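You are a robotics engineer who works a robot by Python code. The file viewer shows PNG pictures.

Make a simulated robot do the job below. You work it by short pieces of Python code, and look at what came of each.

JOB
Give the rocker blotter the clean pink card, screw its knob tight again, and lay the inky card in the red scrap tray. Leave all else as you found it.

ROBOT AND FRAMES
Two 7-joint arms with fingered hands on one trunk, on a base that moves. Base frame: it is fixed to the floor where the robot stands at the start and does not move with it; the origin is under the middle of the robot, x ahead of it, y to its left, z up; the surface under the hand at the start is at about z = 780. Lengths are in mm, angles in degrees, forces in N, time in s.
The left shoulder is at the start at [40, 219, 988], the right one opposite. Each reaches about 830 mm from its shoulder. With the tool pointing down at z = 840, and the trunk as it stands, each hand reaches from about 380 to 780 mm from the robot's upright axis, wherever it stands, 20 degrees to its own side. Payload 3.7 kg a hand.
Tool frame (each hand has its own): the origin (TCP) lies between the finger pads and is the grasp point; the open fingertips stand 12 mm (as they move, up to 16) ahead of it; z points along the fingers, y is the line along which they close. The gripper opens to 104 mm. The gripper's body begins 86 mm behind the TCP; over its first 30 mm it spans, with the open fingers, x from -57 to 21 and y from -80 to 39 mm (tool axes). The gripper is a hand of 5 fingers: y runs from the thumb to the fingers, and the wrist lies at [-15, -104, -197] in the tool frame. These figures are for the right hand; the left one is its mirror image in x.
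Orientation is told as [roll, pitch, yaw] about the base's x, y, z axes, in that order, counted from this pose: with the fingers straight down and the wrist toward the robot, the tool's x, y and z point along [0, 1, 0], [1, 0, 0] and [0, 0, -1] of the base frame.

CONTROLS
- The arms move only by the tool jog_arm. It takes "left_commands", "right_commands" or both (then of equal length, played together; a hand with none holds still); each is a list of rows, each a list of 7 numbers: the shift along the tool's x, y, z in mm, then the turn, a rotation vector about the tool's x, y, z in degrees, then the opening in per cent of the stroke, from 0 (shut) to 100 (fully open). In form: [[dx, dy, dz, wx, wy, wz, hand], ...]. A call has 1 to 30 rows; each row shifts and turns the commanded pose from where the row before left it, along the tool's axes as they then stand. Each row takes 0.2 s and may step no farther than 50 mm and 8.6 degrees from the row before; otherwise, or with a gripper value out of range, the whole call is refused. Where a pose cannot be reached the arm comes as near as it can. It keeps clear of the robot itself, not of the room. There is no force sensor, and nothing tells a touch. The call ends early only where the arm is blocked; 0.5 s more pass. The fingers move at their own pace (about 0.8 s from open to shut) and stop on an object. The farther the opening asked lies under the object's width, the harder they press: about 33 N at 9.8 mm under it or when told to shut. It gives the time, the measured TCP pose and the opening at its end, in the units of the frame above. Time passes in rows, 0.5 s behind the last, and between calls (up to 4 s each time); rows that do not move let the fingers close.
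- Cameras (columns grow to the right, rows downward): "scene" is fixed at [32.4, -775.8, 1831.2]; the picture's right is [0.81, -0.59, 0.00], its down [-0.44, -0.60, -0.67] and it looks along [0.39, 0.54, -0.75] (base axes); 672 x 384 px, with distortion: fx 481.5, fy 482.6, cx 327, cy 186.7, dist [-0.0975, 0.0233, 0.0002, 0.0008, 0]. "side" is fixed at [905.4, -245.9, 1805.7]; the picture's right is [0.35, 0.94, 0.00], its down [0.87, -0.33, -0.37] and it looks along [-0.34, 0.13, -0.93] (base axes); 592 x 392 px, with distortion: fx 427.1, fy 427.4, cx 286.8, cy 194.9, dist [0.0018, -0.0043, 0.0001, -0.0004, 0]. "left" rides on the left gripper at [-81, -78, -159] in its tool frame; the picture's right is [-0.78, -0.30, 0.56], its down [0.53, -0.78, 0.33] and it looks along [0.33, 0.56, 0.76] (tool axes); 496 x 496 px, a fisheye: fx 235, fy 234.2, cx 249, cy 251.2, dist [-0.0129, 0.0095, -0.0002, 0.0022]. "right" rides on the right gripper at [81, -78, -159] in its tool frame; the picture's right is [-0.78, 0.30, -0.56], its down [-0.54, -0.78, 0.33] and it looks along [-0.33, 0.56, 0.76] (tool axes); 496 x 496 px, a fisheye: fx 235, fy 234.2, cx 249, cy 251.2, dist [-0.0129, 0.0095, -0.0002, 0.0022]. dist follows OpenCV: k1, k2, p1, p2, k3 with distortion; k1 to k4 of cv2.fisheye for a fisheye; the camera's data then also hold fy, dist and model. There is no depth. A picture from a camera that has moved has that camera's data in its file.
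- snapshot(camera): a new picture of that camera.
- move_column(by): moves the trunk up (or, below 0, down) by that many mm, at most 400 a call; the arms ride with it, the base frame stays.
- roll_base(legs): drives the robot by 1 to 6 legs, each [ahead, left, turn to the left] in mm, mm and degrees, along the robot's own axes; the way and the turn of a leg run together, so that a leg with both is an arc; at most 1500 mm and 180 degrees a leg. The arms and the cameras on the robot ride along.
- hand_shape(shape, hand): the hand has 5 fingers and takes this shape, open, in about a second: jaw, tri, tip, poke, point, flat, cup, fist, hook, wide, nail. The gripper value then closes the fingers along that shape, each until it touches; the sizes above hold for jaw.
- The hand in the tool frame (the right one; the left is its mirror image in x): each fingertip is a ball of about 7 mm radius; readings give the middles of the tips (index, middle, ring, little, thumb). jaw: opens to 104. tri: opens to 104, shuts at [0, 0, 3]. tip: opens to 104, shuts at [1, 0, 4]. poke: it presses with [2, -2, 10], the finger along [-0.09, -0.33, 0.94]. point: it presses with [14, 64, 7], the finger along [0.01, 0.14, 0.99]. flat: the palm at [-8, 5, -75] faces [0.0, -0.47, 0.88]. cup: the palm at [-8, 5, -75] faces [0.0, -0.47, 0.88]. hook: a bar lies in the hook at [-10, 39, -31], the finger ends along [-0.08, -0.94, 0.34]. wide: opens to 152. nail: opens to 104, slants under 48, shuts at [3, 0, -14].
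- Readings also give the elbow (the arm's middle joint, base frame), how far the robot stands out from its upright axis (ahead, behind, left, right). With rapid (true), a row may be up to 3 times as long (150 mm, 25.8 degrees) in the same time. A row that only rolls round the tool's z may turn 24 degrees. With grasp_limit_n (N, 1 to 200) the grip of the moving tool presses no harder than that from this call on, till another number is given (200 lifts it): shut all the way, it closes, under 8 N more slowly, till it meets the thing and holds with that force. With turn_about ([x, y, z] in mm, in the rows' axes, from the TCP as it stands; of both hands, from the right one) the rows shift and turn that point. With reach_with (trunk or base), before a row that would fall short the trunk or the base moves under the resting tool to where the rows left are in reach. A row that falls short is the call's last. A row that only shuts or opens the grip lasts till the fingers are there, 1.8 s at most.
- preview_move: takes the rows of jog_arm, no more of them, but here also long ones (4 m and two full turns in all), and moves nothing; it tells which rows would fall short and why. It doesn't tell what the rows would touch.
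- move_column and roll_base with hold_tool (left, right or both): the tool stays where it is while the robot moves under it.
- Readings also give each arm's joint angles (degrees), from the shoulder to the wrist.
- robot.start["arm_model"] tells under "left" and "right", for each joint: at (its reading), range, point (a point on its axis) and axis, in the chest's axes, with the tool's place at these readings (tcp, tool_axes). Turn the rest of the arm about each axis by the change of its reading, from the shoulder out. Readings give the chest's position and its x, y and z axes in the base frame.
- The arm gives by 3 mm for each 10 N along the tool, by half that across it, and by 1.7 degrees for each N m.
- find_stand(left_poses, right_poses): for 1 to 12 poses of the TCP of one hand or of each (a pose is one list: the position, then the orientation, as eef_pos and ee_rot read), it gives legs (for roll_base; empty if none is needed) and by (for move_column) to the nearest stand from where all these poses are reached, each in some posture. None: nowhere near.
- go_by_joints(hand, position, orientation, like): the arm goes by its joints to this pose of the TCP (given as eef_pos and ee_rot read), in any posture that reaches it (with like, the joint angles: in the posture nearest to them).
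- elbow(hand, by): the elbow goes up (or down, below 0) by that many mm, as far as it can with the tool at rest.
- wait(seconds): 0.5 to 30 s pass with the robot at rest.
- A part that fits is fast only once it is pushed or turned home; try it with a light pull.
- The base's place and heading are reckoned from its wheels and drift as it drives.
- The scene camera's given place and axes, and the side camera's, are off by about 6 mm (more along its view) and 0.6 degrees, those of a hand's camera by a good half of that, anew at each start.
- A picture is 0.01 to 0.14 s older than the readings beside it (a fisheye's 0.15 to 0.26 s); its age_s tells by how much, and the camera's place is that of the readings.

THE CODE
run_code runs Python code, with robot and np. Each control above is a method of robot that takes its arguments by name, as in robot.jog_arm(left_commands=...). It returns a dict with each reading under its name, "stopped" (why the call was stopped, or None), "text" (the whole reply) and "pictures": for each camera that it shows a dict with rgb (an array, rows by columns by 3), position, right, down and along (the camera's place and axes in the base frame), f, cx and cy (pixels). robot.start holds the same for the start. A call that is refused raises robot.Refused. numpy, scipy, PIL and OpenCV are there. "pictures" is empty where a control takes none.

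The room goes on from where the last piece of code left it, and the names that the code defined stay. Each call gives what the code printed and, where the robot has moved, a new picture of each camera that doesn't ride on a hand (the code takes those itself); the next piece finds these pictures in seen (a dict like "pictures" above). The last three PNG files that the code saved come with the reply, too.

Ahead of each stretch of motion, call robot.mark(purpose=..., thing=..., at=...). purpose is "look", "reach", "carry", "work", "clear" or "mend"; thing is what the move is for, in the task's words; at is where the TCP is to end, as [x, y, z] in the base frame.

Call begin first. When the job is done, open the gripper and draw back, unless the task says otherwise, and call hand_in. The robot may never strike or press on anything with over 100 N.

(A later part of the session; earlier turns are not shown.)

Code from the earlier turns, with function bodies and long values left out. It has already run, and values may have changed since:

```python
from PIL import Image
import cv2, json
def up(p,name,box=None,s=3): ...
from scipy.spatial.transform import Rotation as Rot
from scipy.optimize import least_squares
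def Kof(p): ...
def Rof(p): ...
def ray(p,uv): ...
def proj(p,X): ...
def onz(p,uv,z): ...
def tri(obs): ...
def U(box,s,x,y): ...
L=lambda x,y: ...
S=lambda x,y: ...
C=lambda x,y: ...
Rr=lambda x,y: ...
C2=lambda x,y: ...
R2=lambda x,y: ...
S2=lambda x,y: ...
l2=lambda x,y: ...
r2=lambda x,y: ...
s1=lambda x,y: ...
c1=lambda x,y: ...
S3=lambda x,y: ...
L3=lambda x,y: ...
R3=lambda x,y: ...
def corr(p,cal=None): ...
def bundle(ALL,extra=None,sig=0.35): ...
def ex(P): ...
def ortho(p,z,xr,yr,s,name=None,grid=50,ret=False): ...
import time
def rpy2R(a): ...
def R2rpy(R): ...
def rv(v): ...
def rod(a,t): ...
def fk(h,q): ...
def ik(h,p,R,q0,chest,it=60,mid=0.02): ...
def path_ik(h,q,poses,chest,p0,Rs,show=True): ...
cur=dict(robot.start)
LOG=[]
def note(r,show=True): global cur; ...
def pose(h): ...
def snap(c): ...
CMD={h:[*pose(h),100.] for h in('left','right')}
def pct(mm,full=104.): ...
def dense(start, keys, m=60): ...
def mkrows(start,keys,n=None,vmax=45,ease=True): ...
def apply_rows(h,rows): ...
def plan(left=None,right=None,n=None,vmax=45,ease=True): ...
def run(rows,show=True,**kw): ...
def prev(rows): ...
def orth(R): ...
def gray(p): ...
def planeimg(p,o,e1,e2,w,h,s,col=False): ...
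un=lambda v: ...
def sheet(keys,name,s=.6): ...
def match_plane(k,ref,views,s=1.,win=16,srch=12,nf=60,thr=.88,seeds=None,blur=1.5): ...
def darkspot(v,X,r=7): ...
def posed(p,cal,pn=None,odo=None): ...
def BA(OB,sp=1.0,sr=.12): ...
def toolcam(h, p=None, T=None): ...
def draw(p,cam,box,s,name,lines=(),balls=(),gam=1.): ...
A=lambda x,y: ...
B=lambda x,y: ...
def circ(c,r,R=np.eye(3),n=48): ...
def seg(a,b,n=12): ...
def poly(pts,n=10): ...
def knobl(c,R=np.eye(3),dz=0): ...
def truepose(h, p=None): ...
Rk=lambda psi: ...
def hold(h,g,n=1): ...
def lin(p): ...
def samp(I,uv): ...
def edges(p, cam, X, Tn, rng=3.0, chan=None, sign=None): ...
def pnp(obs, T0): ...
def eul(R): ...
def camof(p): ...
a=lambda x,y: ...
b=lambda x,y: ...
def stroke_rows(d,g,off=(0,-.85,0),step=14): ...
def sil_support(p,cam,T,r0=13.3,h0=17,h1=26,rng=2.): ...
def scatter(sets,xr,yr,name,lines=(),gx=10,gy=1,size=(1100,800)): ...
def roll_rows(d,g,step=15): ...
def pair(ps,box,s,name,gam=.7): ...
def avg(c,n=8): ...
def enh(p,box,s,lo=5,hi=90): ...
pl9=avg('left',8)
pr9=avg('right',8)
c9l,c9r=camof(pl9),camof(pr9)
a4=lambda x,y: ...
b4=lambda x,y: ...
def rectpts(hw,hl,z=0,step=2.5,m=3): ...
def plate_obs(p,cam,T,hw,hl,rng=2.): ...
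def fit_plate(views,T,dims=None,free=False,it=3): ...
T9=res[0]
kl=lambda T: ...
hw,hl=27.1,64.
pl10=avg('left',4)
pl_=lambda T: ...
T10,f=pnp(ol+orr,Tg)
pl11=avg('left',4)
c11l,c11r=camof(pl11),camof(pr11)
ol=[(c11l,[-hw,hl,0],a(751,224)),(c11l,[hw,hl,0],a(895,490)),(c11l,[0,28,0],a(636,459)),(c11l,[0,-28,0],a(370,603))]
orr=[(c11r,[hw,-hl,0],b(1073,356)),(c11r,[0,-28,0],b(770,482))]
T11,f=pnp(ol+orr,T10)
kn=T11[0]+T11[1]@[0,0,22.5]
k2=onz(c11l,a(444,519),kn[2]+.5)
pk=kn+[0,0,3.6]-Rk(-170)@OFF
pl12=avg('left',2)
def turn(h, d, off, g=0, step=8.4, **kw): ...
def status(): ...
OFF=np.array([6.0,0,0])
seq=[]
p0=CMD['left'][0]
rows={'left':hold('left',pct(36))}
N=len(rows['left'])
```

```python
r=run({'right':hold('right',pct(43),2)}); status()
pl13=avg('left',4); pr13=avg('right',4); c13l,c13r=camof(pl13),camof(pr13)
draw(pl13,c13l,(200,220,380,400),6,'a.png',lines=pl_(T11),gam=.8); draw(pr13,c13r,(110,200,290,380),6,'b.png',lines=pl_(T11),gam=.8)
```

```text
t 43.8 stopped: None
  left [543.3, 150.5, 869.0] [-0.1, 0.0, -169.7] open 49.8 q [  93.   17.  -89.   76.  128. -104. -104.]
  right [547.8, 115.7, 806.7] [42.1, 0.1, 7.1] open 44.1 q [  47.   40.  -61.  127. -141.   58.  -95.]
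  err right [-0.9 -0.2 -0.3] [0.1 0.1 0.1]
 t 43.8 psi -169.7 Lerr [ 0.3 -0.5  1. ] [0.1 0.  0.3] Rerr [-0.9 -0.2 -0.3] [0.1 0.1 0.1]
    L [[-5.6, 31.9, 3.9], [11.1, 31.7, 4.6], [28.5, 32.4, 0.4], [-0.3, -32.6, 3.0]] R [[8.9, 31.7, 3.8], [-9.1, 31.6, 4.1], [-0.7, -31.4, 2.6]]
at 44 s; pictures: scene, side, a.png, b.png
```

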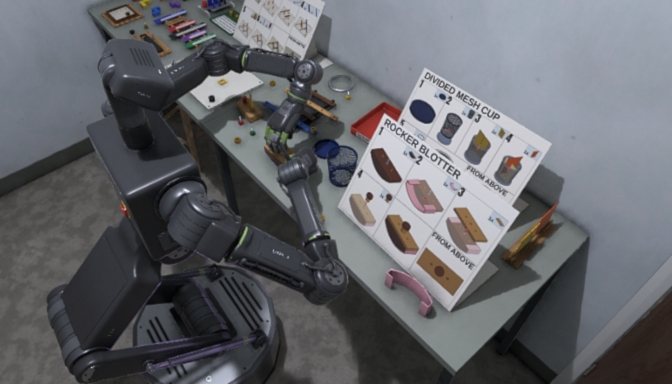

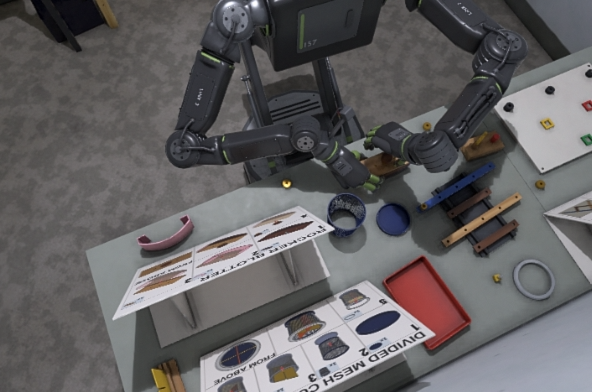

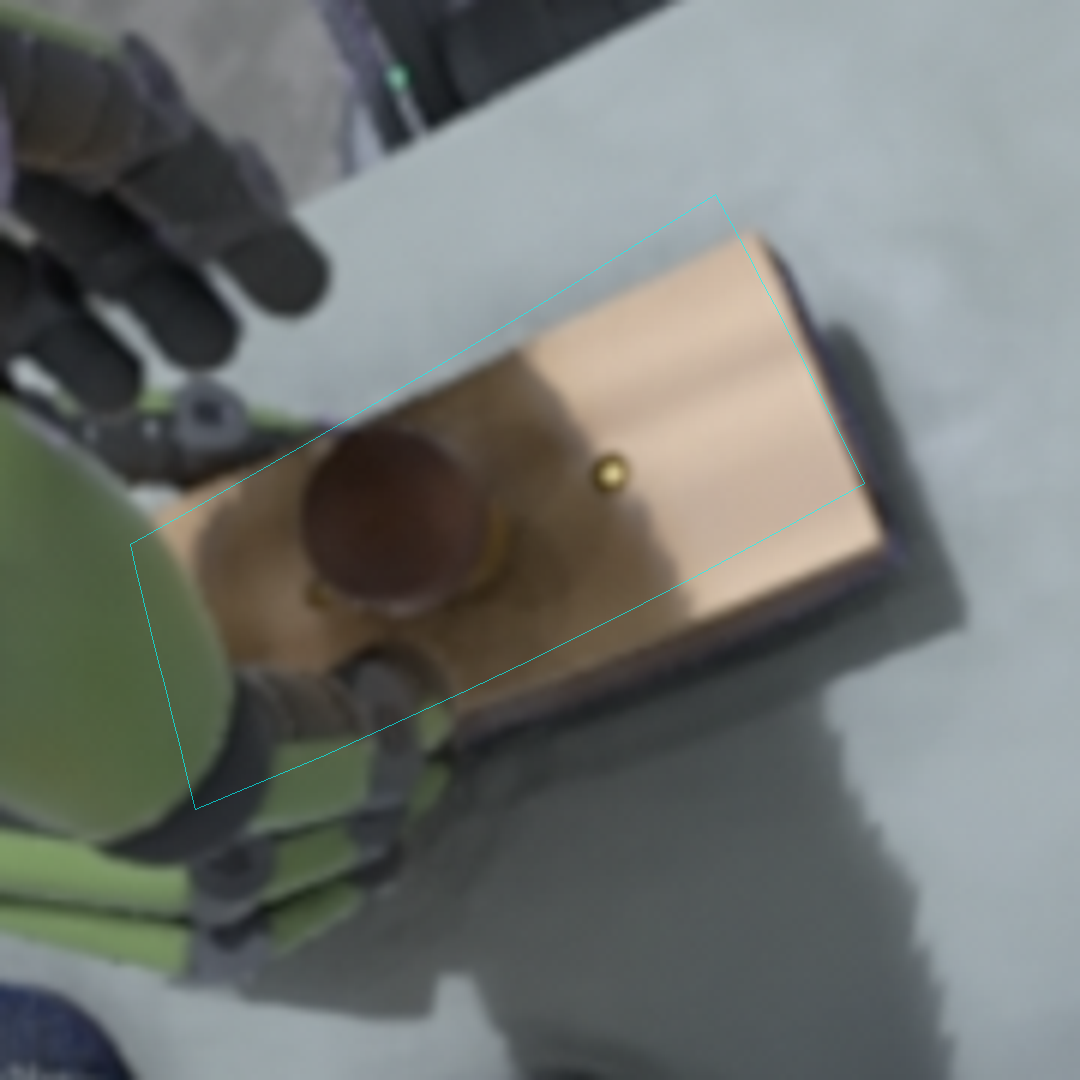

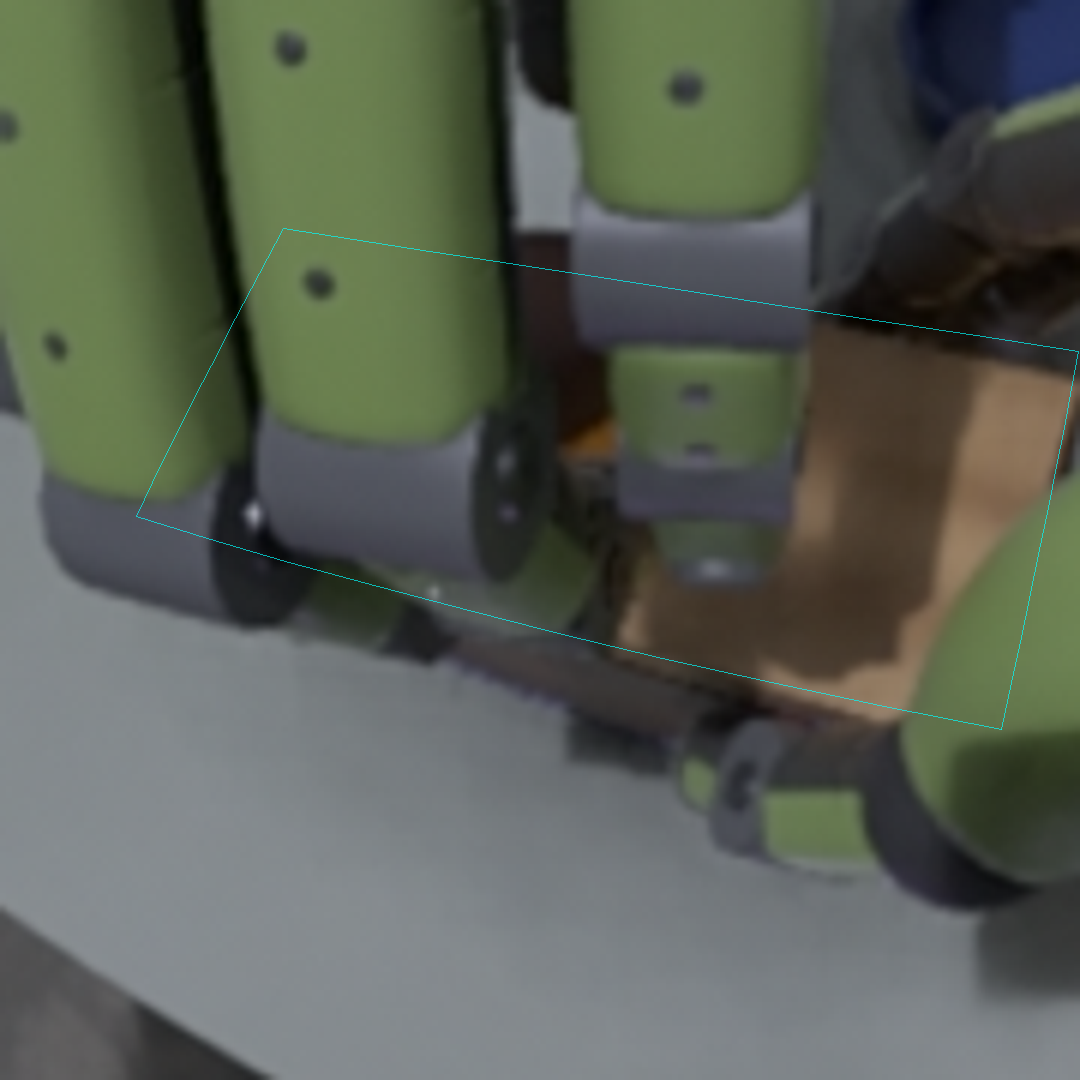

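```python
def knobfit(p,cam,k0,R=np.eye(3)):
    # centre of the head (22.5 mm over the plate) from its outline, depth taken from k0
    k=np.array(k0,float)
    for it in range(4):
        T=(k-R@[0,0,22.5],R); o=sil_support(p,cam,T,rng=3. if it<2 else 1.5)
        el,az=np.radians(o[:,0]),np.radians(o[:,2]); model=np.interp(o[:,0],[-40,-25,-15,0,10,25,45],[12.5,13.9,14.0,13.7,14.5,15.1,14.8])
        N=np.c_[np.cos(el)*np.cos(az),np.cos(el)*np.sin(az)]
        r=least_squares(lambda x:N@x-(o[:,1]-model),np.zeros(2),loss='cauchy',f_scale=.3); k=k+R@np.r_[r.x,0]
    return k,np.median(np.abs(r.fun)),len(o)
def upright(obs,T0,z=823.6,w=1.):
    def f(x):
        R=rv(x[3:])@T0[1]; t=T0[0]+x[:3]
        return np.concatenate([proj(c,t+R@np.array(m,float))[0]-uv for c,m,uv in obs]+[[(t[2]-z)*.4*w,R[0,2]*10*w,R[1,2]*10*w]])
    r=least_squares(f,np.zeros(6)); return (T0[0]+r.x[:3],rv(r.x[3:])@T0[1]),r.fun
ol=[(c13l,[-hw,hl,0],a(756,230)),(c13l,[hw,hl,0],a(886,540)),(c13l,[0,28,0],a(610,472)),(c13l,[0,-28,0],a(321,594)),(c13l,[0,0,23],a(394,518))]
T13,f=upright(ol,T11); print(T13[0],eul(T13[1]),f)
kn,e,n=knobfit(pl13,c13l,T13[0]+T13[1]@[0,0,22.5]); print(kn,e,n,pl13['T'][0],CMD['left'][0])
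CMD['left'][0]=(CMD['left'][0]+pl13['T'][0])/2
OFF=np.array([2.3,-.5,0]); pk=kn+[0,0,3.4]-Rk(-170)@OFF
rows=plan(left=[(pk,Rk(-170),pct(38))],vmax=10); rows['left']+=hold('left',pct(18),2)
robot.mark(purpose='reach',thing='blotter knob',at=[float(x) for x in pk])
r=run(rows); status()
pl14=avg('left',2); up(pl14,'a.png',(200,220,380,400),6)
```

```text
[545.5 149.9 823.5] [-1.   0.2  4.7] [ 0.1 -0.3 -0.4 -0.   0.5  0.2 -0.1  0.1 -0.  -0.  -0.   0.   0.2]
[544.8 150.2 846. ] 0.2303742673040644 38 [543.  150.7 868.4] [543. 151. 868.]
t 46.1 stopped: None
  left [544.9, 152.2, 851.0] [-0.1, 0.2, -170.1] open 21.5 q [  90.   17.  -90.   77.  126. -102. -106.]
  right [548.0, 115.3, 806.6] [42.1, 0.2, 7.1] open 47.1 q [  46.   41.  -61.  126. -142.   57.  -96.]
  err left [ 1.  -0.1  1.6] [ 0.1 -0.2 -0.1]
 t 46.1 psi -170.1 Lerr [ 1.  -0.1  1.6] [ 0.1 -0.2 -0.1] Rerr [-0.7 -0.6 -0.4] [0.1 0.2 0.1]
    L [[-7.0, 16.0, 4.0], [10.8, 16.9, 3.4], [27.8, 12.1, 0.4], [0.5, -16.9, 2.3]] R [[9.0, 31.4, 3.9], [-9.4, 29.7, 4.4], [0.0, -33.1, 3.8]]
at 46 s; pictures: scene, side, a.png
```

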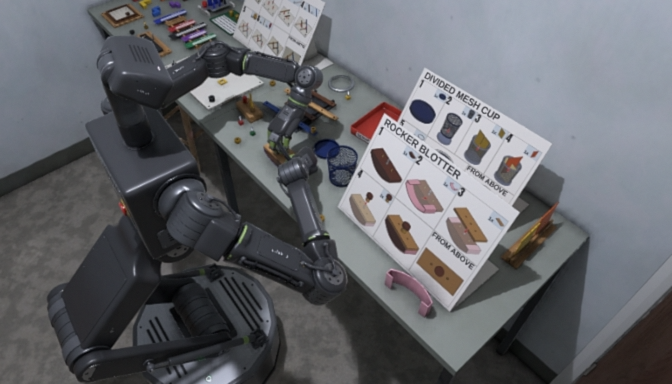

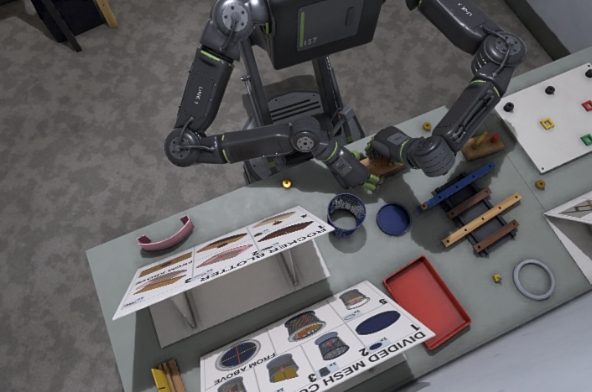

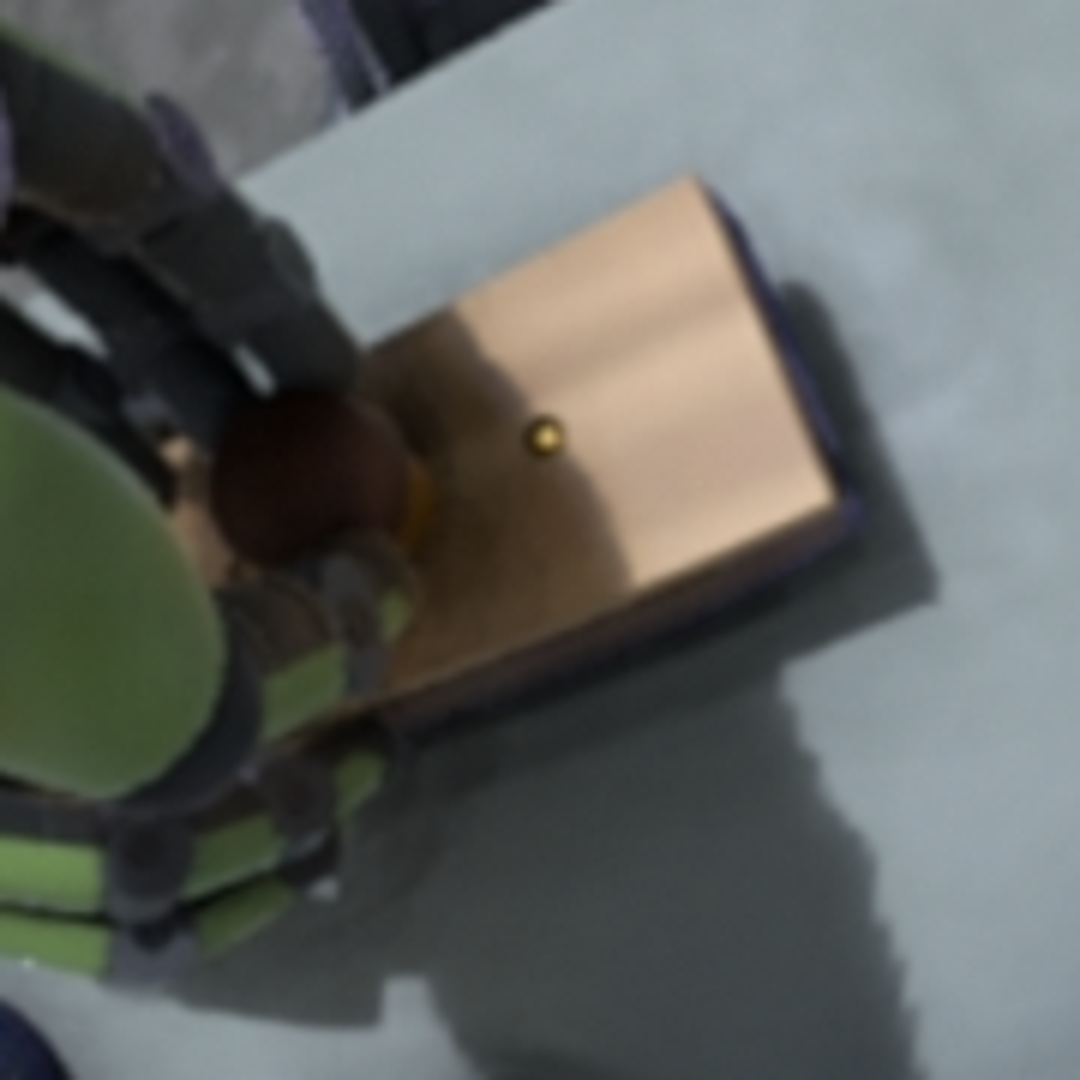

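```python
robot.mark(purpose='work',thing='loosen the blotter knob',at=[545,150,850])
OFF=np.array([2.3,0.3,0]); seq=[]; G=pct(18)
for i in range(3):
    run({'left':turn('left',16,OFF,G)},show=False); status(); seq.append(snap('left'))
    tp=np.array(cur['left_fingertips'])
    if tp[4][0]>8 or tp[4][0]<-2.5 or tp[0][1]<11.5 or tp[1][1]<11.5: break
pair(seq,(215,240,335,360),4,'a.png')
```

```text
t 47.0 psi -153.9 Lerr [ 0.4  2.5 -0.4] [-0.4  0.   0.1] Rerr [ 1.7  0.1 -0.4] [-0.1  0.2  0.2]
    L [[-5.9, 14.8, 3.4], [10.9, 17.6, 3.9], [27.8, 12.1, 0.4], [1.1, -17.0, 2.5]] R [[8.0, 31.4, 4.0], [-9.2, 31.3, 4.4], [-0.7, -32.7, 2.4]]
 t 47.9 psi -138.1 Lerr [0.3 0.7 1.5] [-0.1  0.4 -0.1] Rerr [ 2.1 -0.3 -0.8] [-0.1  0.2  0.1]
    L [[-6.4, 12.2, 3.0], [10.9, 17.6, 3.9], [27.8, 12.1, 0.4], [-2.0, -16.7, 1.4]] R [[8.0, 31.4, 4.0], [-9.2, 31.3, 4.4], [0.3, -32.8, 3.4]]
 t 48.8 psi -121.9 Lerr [-0.4  1.2  0.7] [-0.2  0.2  0.1] Rerr [ 1.6  0.5 -0.7] [-0.1  0.2  0. ]
    L [[-6.0, 12.8, 4.0], [11.2, 17.1, 3.8], [27.9, 8.9, -0.5], [-2.1, -16.2, 1.9]] R [[8.5, 31.8, 4.1], [-9.2, 31.3, 4.4], [2.9, -32.2, 2.4]]
at 49 s; pictures: scene, side, a.png
```

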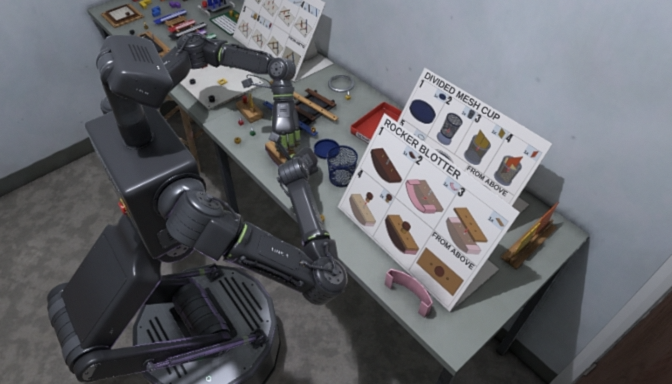

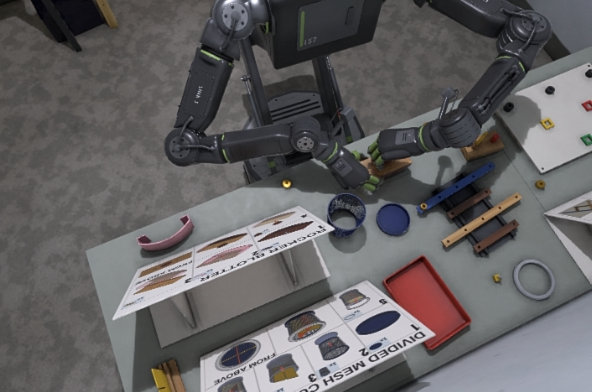

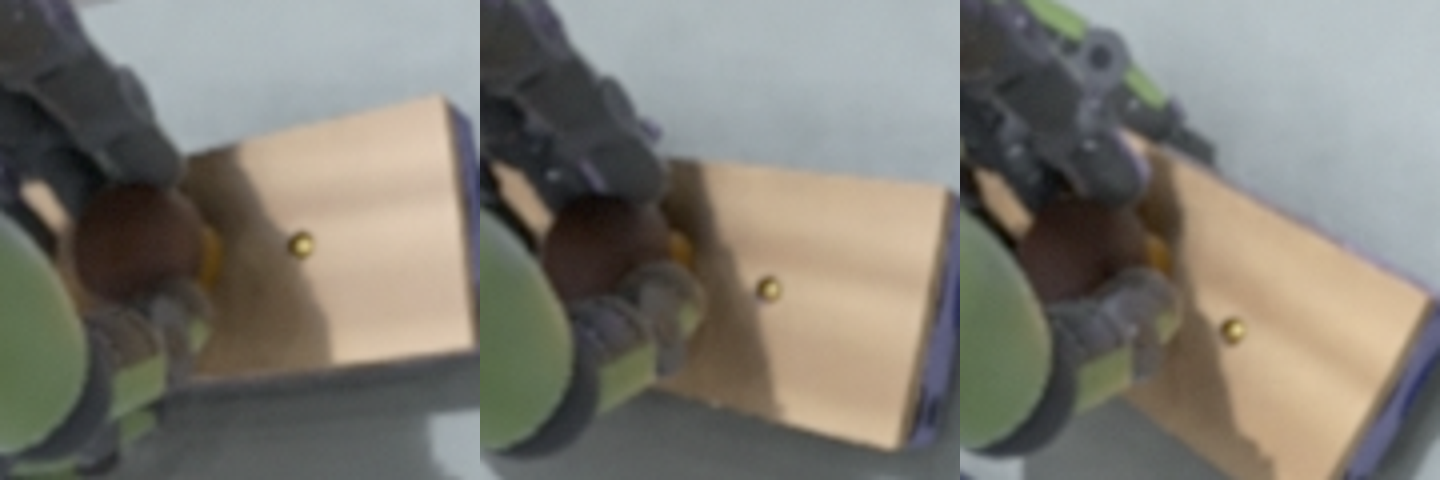

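```python
pl15=avg('left',8); pr15=avg('right',8); c15l,c15r=camof(pl15),camof(pr15)
draw(pl15,c15l,(200,220,380,400),6,'a.png',lines=pl_(T13),gam=.7); draw(pr15,c15r,(110,200,290,380),6,'b.png',lines=pl_(T13),gam=.7)
```

```text
at 49 s; pictures: a.png, b.png
```

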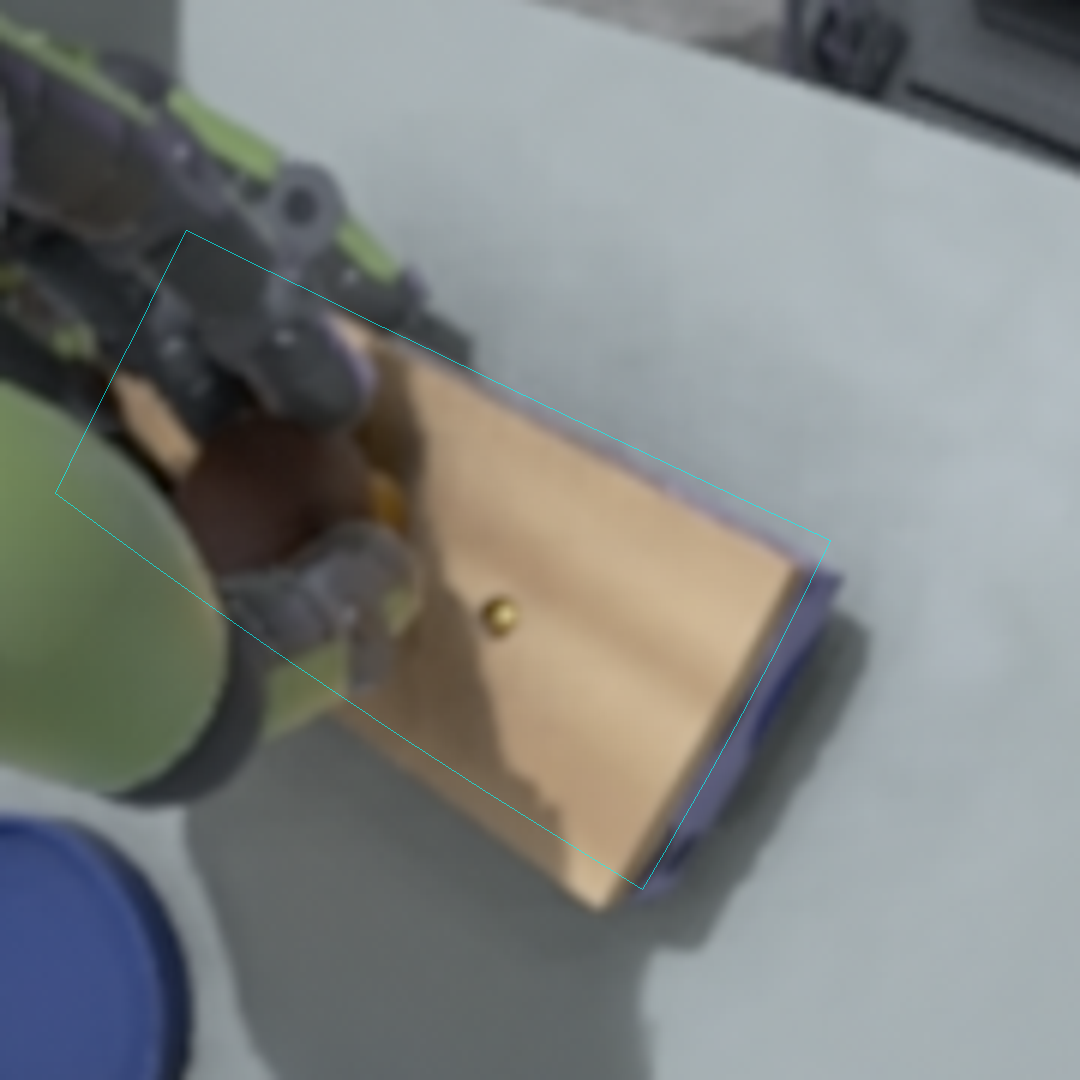

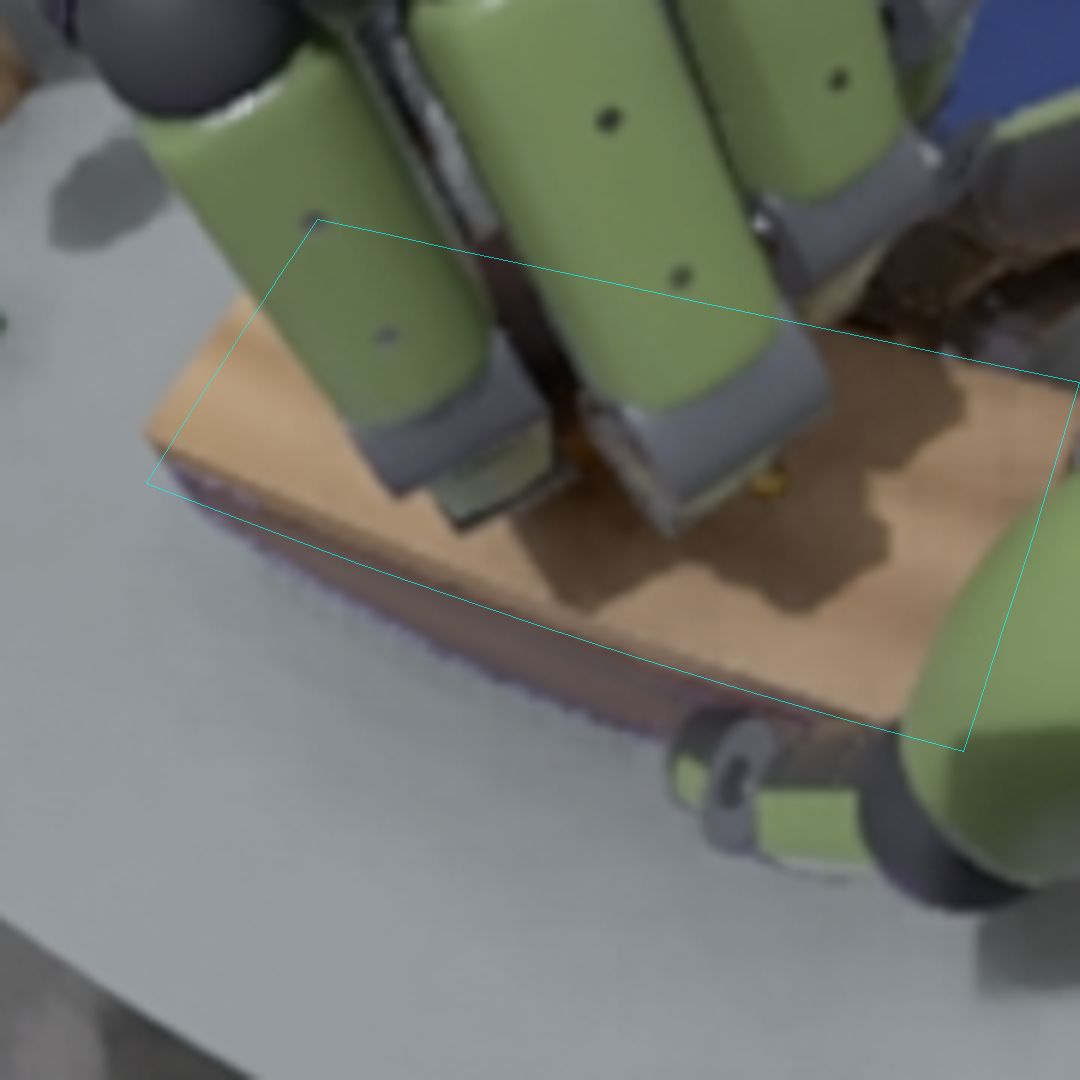

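```python
ol=[(c15l,[-hw,hl,0],a(797,566)),(c15l,[hw,hl,0],a(599,912)),(c15l,[0,28,0],a(498,616))]
orr=[(c15r,[-hw,hl,0],b(144,430)),(c15r,[0,-28,0],b(768,478))]
T15,f=pnp(ol+orr,T13); print(T15[0],eul(T15[1]),f)
res=fit_plate([(pl15,c15l),(pr15,c15r)],T15); T15=res[0]; print(T15[0],eul(T15[1]),res[2:])
kn=T15[0]+T15[1]@[0,0,22.5]; tl,Rl=pl15['T']; print('knob in tool',Rl.T@(kn-tl))
tp=np.array(cur['left_fingertips'])[[0,1,2,4]]; print('tips in blotter frame',((tp@Rl.T+tl)-T15[0])@T15[1])
draw(pl15,c15l,(220,265,290,335),14,'a.png',lines=kl(T15),balls=[(tl+Rl@c,r) for c,r in zip(tp,[6.3,6.3,6.3,7.7])],gam=.55)
```

```text
[547.6 148.5 827.2] [0.8 4.2 2.2] [ 0.3  0.3  0.  -0.2 -0.3  0.1 -0.4  0.2  0.3  0. ]
[548.  148.7 825.9] [3.1 3.3 3.2] (np.float64(0.10376344354357352), 146)
knob in tool [ 9.2 -0.4  1.5]
tips in blotter frame [[-19.9  -2.2  19.1]
 [ -8.3 -15.6  20.7]
 [  9.8 -18.2  26.1]
 [ -0.1  19.4  21. ]]
at 49 s; pictures: a.png
```

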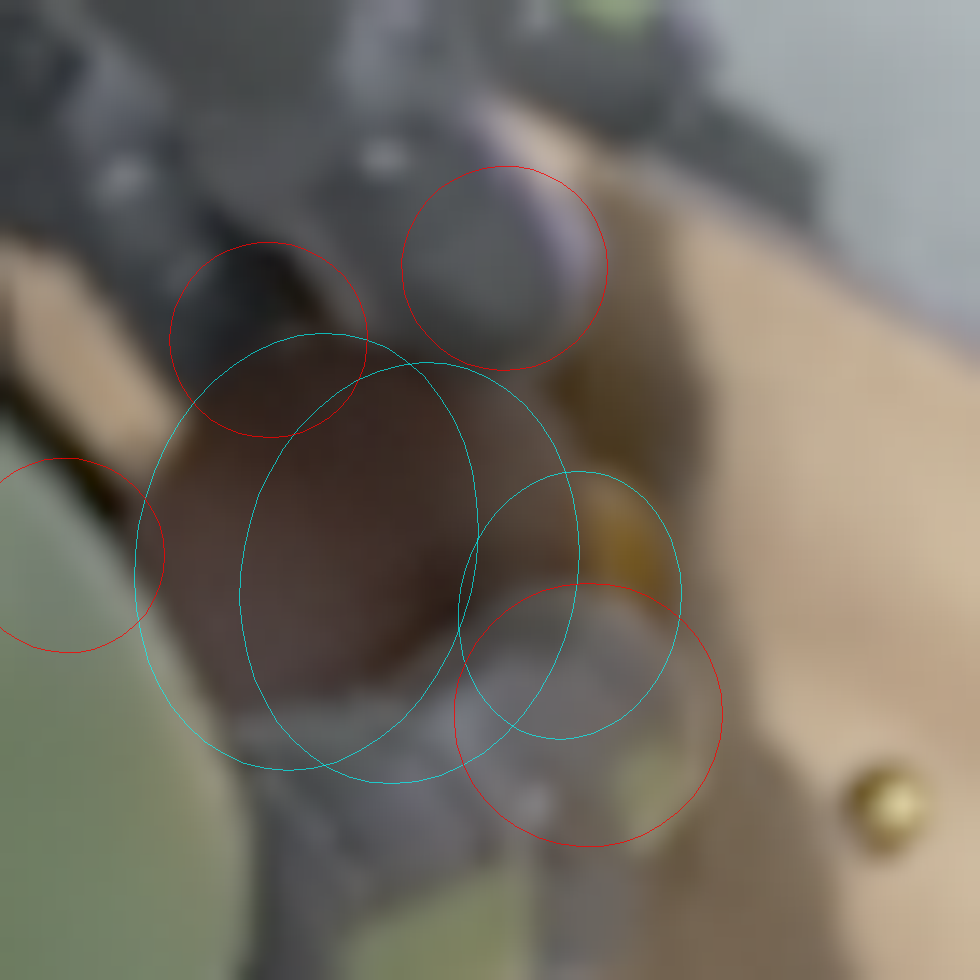

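```python
def spin(h,d,off,g,step=14,shift=(0,0,0),**kw):
    # d>0 counter-clockwise from above; shift (base frame) is spread over the stroke
    n=int(np.ceil(abs(d)/step)); v=np.ones(n) if n<=3 else np.r_[.5,np.ones(n-1),.5]; v=v/v.sum()
    off=np.array(off,float); p,R,_=CMD[h]; c=p+R@off; rows=[]
    for s in v:
        dl=R.T@(np.array(shift,float)*s); w=[0,0,float(-d*s)]; rows.append([*map(float,dl),*w,float(g)]); c=c+R@dl; R=R@rv(w)
    r=robot.jog_arm(**{h+'_commands':rows},turn_about=[float(x) for x in off],**kw); CMD[h]=[c-R@off,R,g]; note(r,False)
    if r['stopped']: print(r['stopped'])
    return r
OFF=np.array([9,-.4,0])
run({'left':[[*map(float,CMD['left'][1].T@[-3,2,-1.5]),0,0,0,G]]},show=False); status()
try:
    spin('left',40,OFF,G); status(); s1=snap('left')
    spin('left',37,OFF,G); status(); s2=snap('left')
    pair([s1,s2],(200,240,340,400),5,'a.png')
except robot.Refused as e: print('refused',e)
```

```text
t 49.6 psi -122.0 Lerr [ 0.4 -0.2  1.7] [-0.3 -0.1  0. ] Rerr [1.4 0.3 0.7] [-0.1 -0.   0. ]
    L [[-6.0, 12.8, 4.0], [11.2, 17.1, 3.8], [27.9, 8.9, -0.5], [-1.2, -18.6, 3.3]] R [[8.5, 31.8, 4.1], [-9.2, 31.3, 4.4], [1.5, -32.6, 3.4]]
refused row 1 steps farther than a row can; nothing moved
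at 50 s; pictures: scene, side
```

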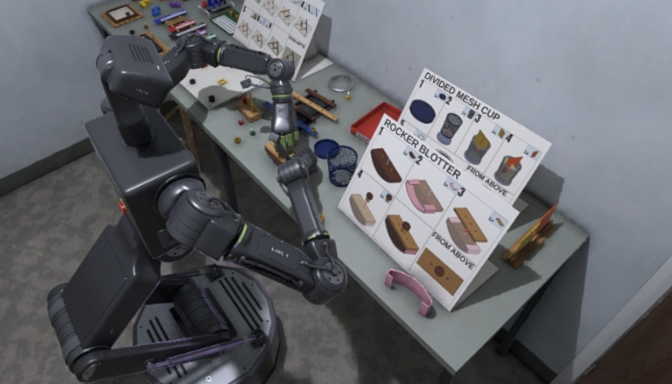

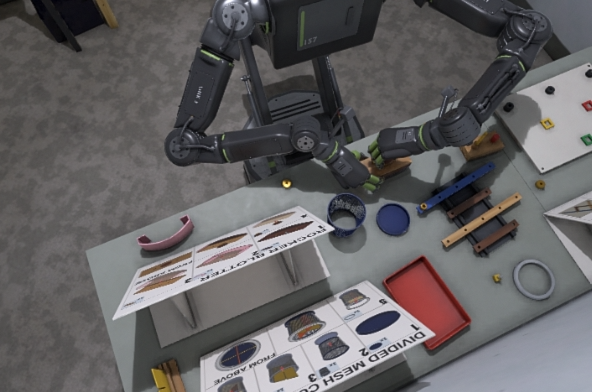

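```python
OFF=np.array([7.8,-.8,0])
run({'left':turn('left',40,OFF,G)},show=False); status(); s1=snap('left')
run({'left':turn('left',34,OFF,G)},show=False); status(); s2=avg('left',4); s2r=avg('right',4)
pair([s1,s2],(200,240,340,400),5,'a.png'); up(s2r,'b.png',(110,200,290,380),6)
```

```text
t 51.5 psi -82.1 Lerr [ 1.6 -0.7  0.9] [ 0.  -0.1 -0.1] Rerr [ 0.1  0.4 -0.4] [-0.1  0.1  0.1]
    L [[-6.0, 13.5, 3.9], [11.2, 16.4, 4.3], [28.4, 9.4, -0.5], [-0.8, -22.1, 3.0]] R [[9.1, 31.4, 3.9], [-7.9, 30.9, 3.3], [-0.1, -32.9, 3.3]]
 t 53.0 psi -48.1 Lerr [ 1.3 -1.  -0.2] [-0.3  0.  -0.1] Rerr [ 0.1 -0.1 -0.4] [-0.1  0.1  0.1]
    L [[-6.1, 12.1, 4.3], [11.2, 16.4, 4.3], [28.4, 9.4, -0.5], [-0.8, -22.1, 3.0]] R [[9.1, 31.4, 3.9], [-7.9, 30.9, 3.3], [0.7, -32.5, 2.5]]
at 53 s; pictures: scene, side, a.png, b.png
```

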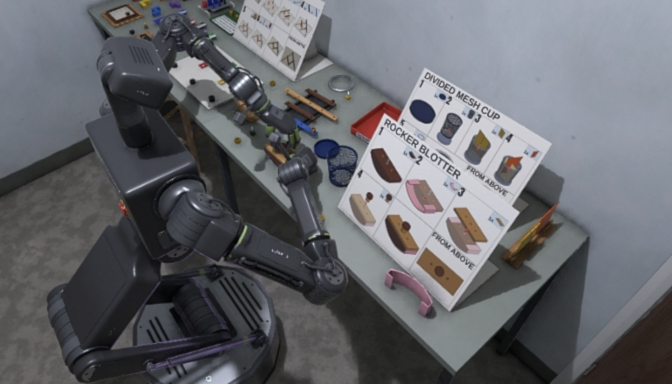

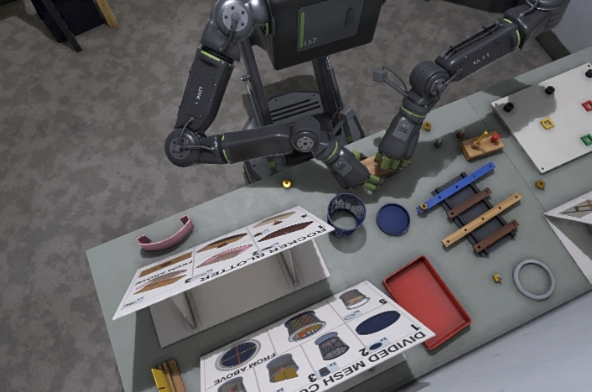

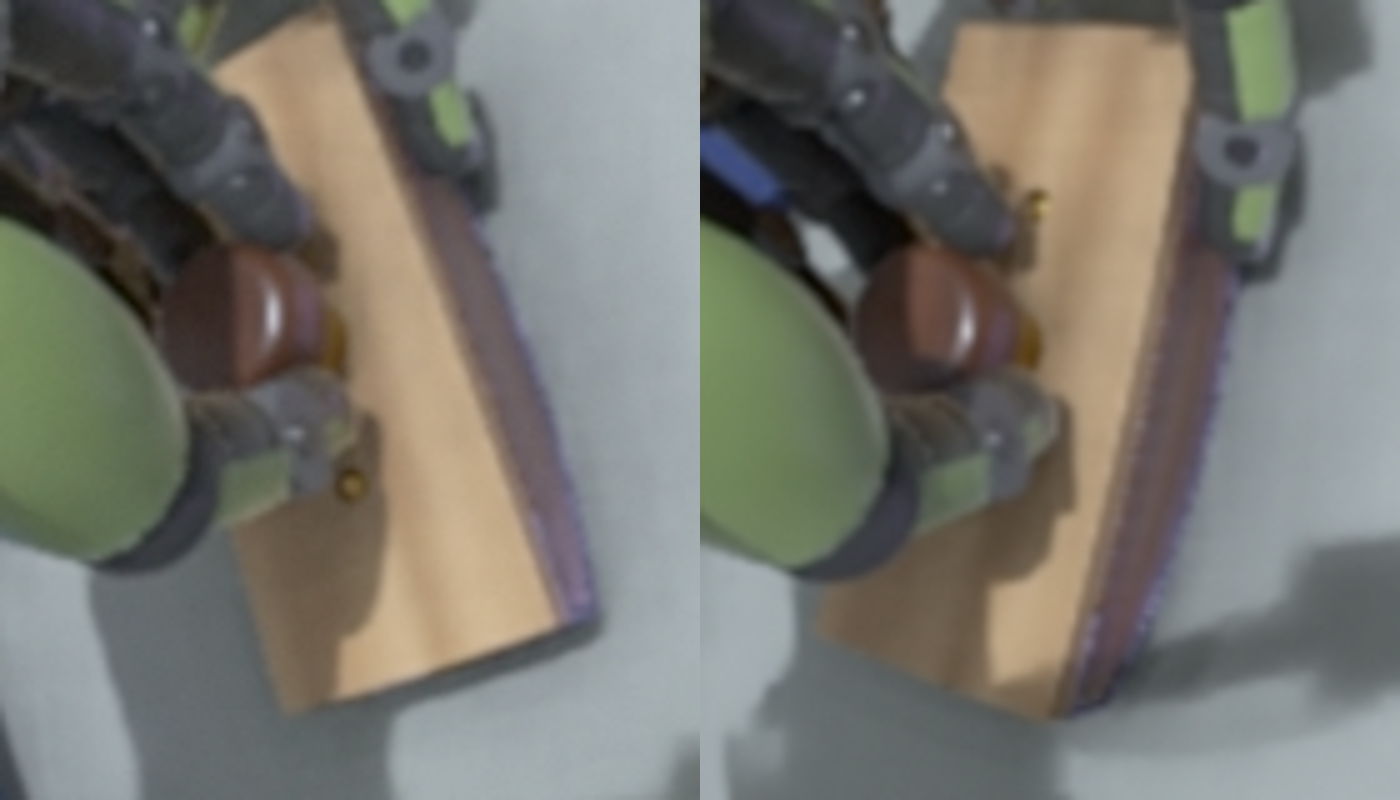

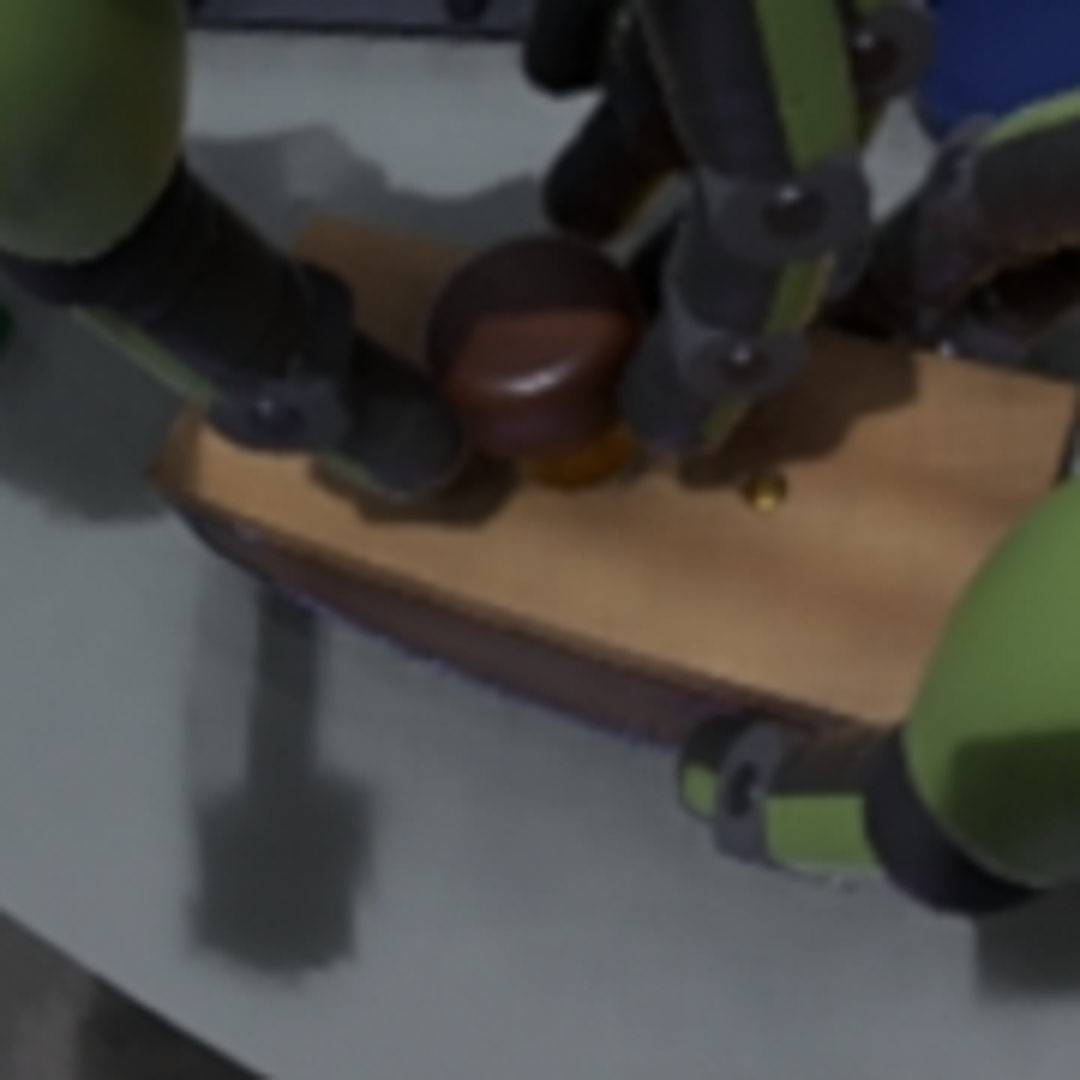

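```python
print([(l['time_s'],l['left_opening'],l['right_opening']) for l in LOG if l['time_s']>43][::3])
pl16=avg('left',10); pr16=avg('right',10); c16l,c16r=camof(pl16),camof(pr16)
a5=lambda x,y:U((200,240),5,x-700,y)
ol=[(c16l,[-hw,hl,0],a5(1052,718)),(c16l,[hw,hl,0],a5(815,630)),(c16l,[hw,-hl,0],a5(960,22)),(c16l,[0,-28,0],a5(1036,203))]
orr=[(c16r,[-hw,hl,0],b(142,472)),(c16r,[0,-28,0],b(765,491)),(c16r,[hw,hl,0],b(312,213)),(c16r,[hw,-hl,0],b(1079,383))]
T16,f=pnp(ol+orr,T13); print(T16[0],eul(T16[1]),f)
def shiftcam(cam,p,T,dims=None):
    # small per-picture correction (translation only) so that the plate's outline fits
    for k in range(3):
        i,e,n=plate_obs(p,cam,T,hw,hl,2.); X=rectpts(hw,hl)[0][i]@T[1].T+T[0]
        r=least_squares(lambda d:np.r_[((proj(cam,X+d)-e)*n).sum(1),d*.1],np.zeros(3),loss='cauchy',f_scale=.25)
        cam=dict(cam); cam['position']=cam['position']-r.x
    return cam
def joint(views,T):
    for k in range(3):
        T=fit_plate(views,T)[0]; views=[(p,shiftcam(c,p,T)) for p,c in views]
    return views,T
V16,T16=joint([(pl16,c16l),(pr16,c16r)],T16); print(T16[0],eul(T16[1]))
V9,T9=joint([(pl9,c9l),(pr9,c9r)],T9)
ims=[draw(pl16,V16[0][1],(222,272,292,342),8,None,lines=kl(T16),gam=.6),draw(pr16,V16[1][1],(165,228,235,298),8,None,lines=kl(T16),gam=.6),
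draw(pl9,V9[0][1],(240,265,310,335),8,None,lines=kl(T9),gam=.6),draw(pr9,V9[1][1],(145,238,215,308),8,None,lines=kl(T9),gam=.6)]
ims=[np.array(i) for i in ims]; Image.fromarray(np.vstack([np.hstack(ims[:2]),np.hstack(ims[2:])])).save('a.png')
```

```text
[(43.8, 49.8, 44.1), (43.8, 49.8, 44.1), (43.8, 49.8, 44.1), (46.1, 21.5, 47.1), (47.0, 21.6, 47.1), (47.9, 21.0, 47.3), (48.8, 19.0, 47.6), (48.8, 19.0, 47.6), (48.8, 19.0, 47.6), (48.8, 19.0, 47.6), (48.8, 19.0, 47.6), (48.8, 19.0, 47.6), (51.5, 18.1, 47.3), (53.0, 18.3, 47.0), (53.0, 18.3, 47.0), (53.0, 18.3, 47.0)]
[544.4 149.2 825. ] [0.2 0.3 5.3] [-0.3  2.   0.1  0.7  0.9  0.1  0.6  0.4  0.1  0.8  0.7 -0.9  0.5 -0.3  1.6 -0.5]
[544.5 148.9 824.5] [1.  0.5 5.5]
at 53 s; pictures: a.png
```

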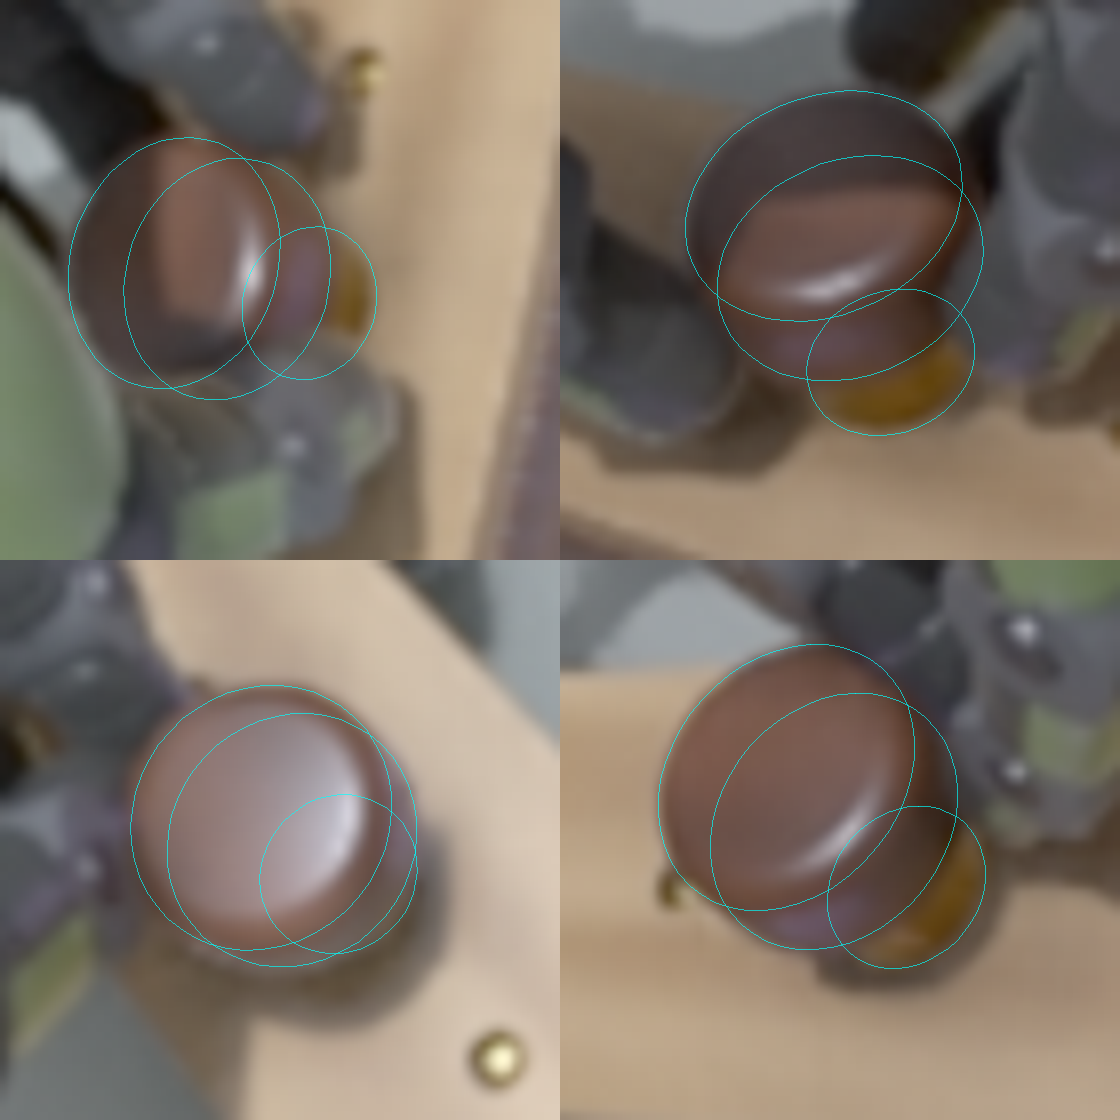

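```python
t0=time.time(); pl16=avg('left',40); pr16=avg('right',40); print(time.time()-t0,cur['time_s'])
camof(pl16);camof(pr16)
def topview(p,cam,T,z=28.5,r=17,s=10):
    a_,b_=np.meshgrid(np.arange(-r,r,1/s),np.arange(-r,r,1/s)); X=np.c_[-b_.ravel(),-a_.ravel(),np.full(a_.size,z)]@T[1].T+T[0]
    return samp(np.asarray(p['rgb'],np.float32),proj(cam,X)).reshape(*a_.shape,3)
def hp(I,sg=25,g=1500):
    Lg=np.log(np.maximum(I.mean(2),1)); d=Lg-cv2.GaussianBlur(Lg,(0,0),sg); return np.repeat(np.clip(128+g*d,0,255)[...,None],3,2)
ims=[topview(pl16,V16[0][1],T16),topview(pr16,V16[1][1],T16),topview(pl9,V9[0][1],T9),topview(pr9,V9[1][1],T9)]
Image.fromarray(np.vstack([np.hstack([np.clip(i*1.8,0,255) for i in ims]),np.hstack([hp(i,15,2500) for i in ims])]).astype(np.uint8)).save('a.png')
tl,Rl=pl16['T']; print(Rl.T@(T16[0]+T16[1]@[0,0,22.5]-tl),cur['left_fingertips'])
```

```text
45.67142963409424 53.0
[ 6.7 -2.7  0.6] [[-6.1, 12.1, 4.3], [11.2, 16.4, 4.3], [28.4, 9.4, -0.5], [42.5, 10.7, -12.5], [-0.8, -22.1, 3.0]]
at 53 s; pictures: a.png
```

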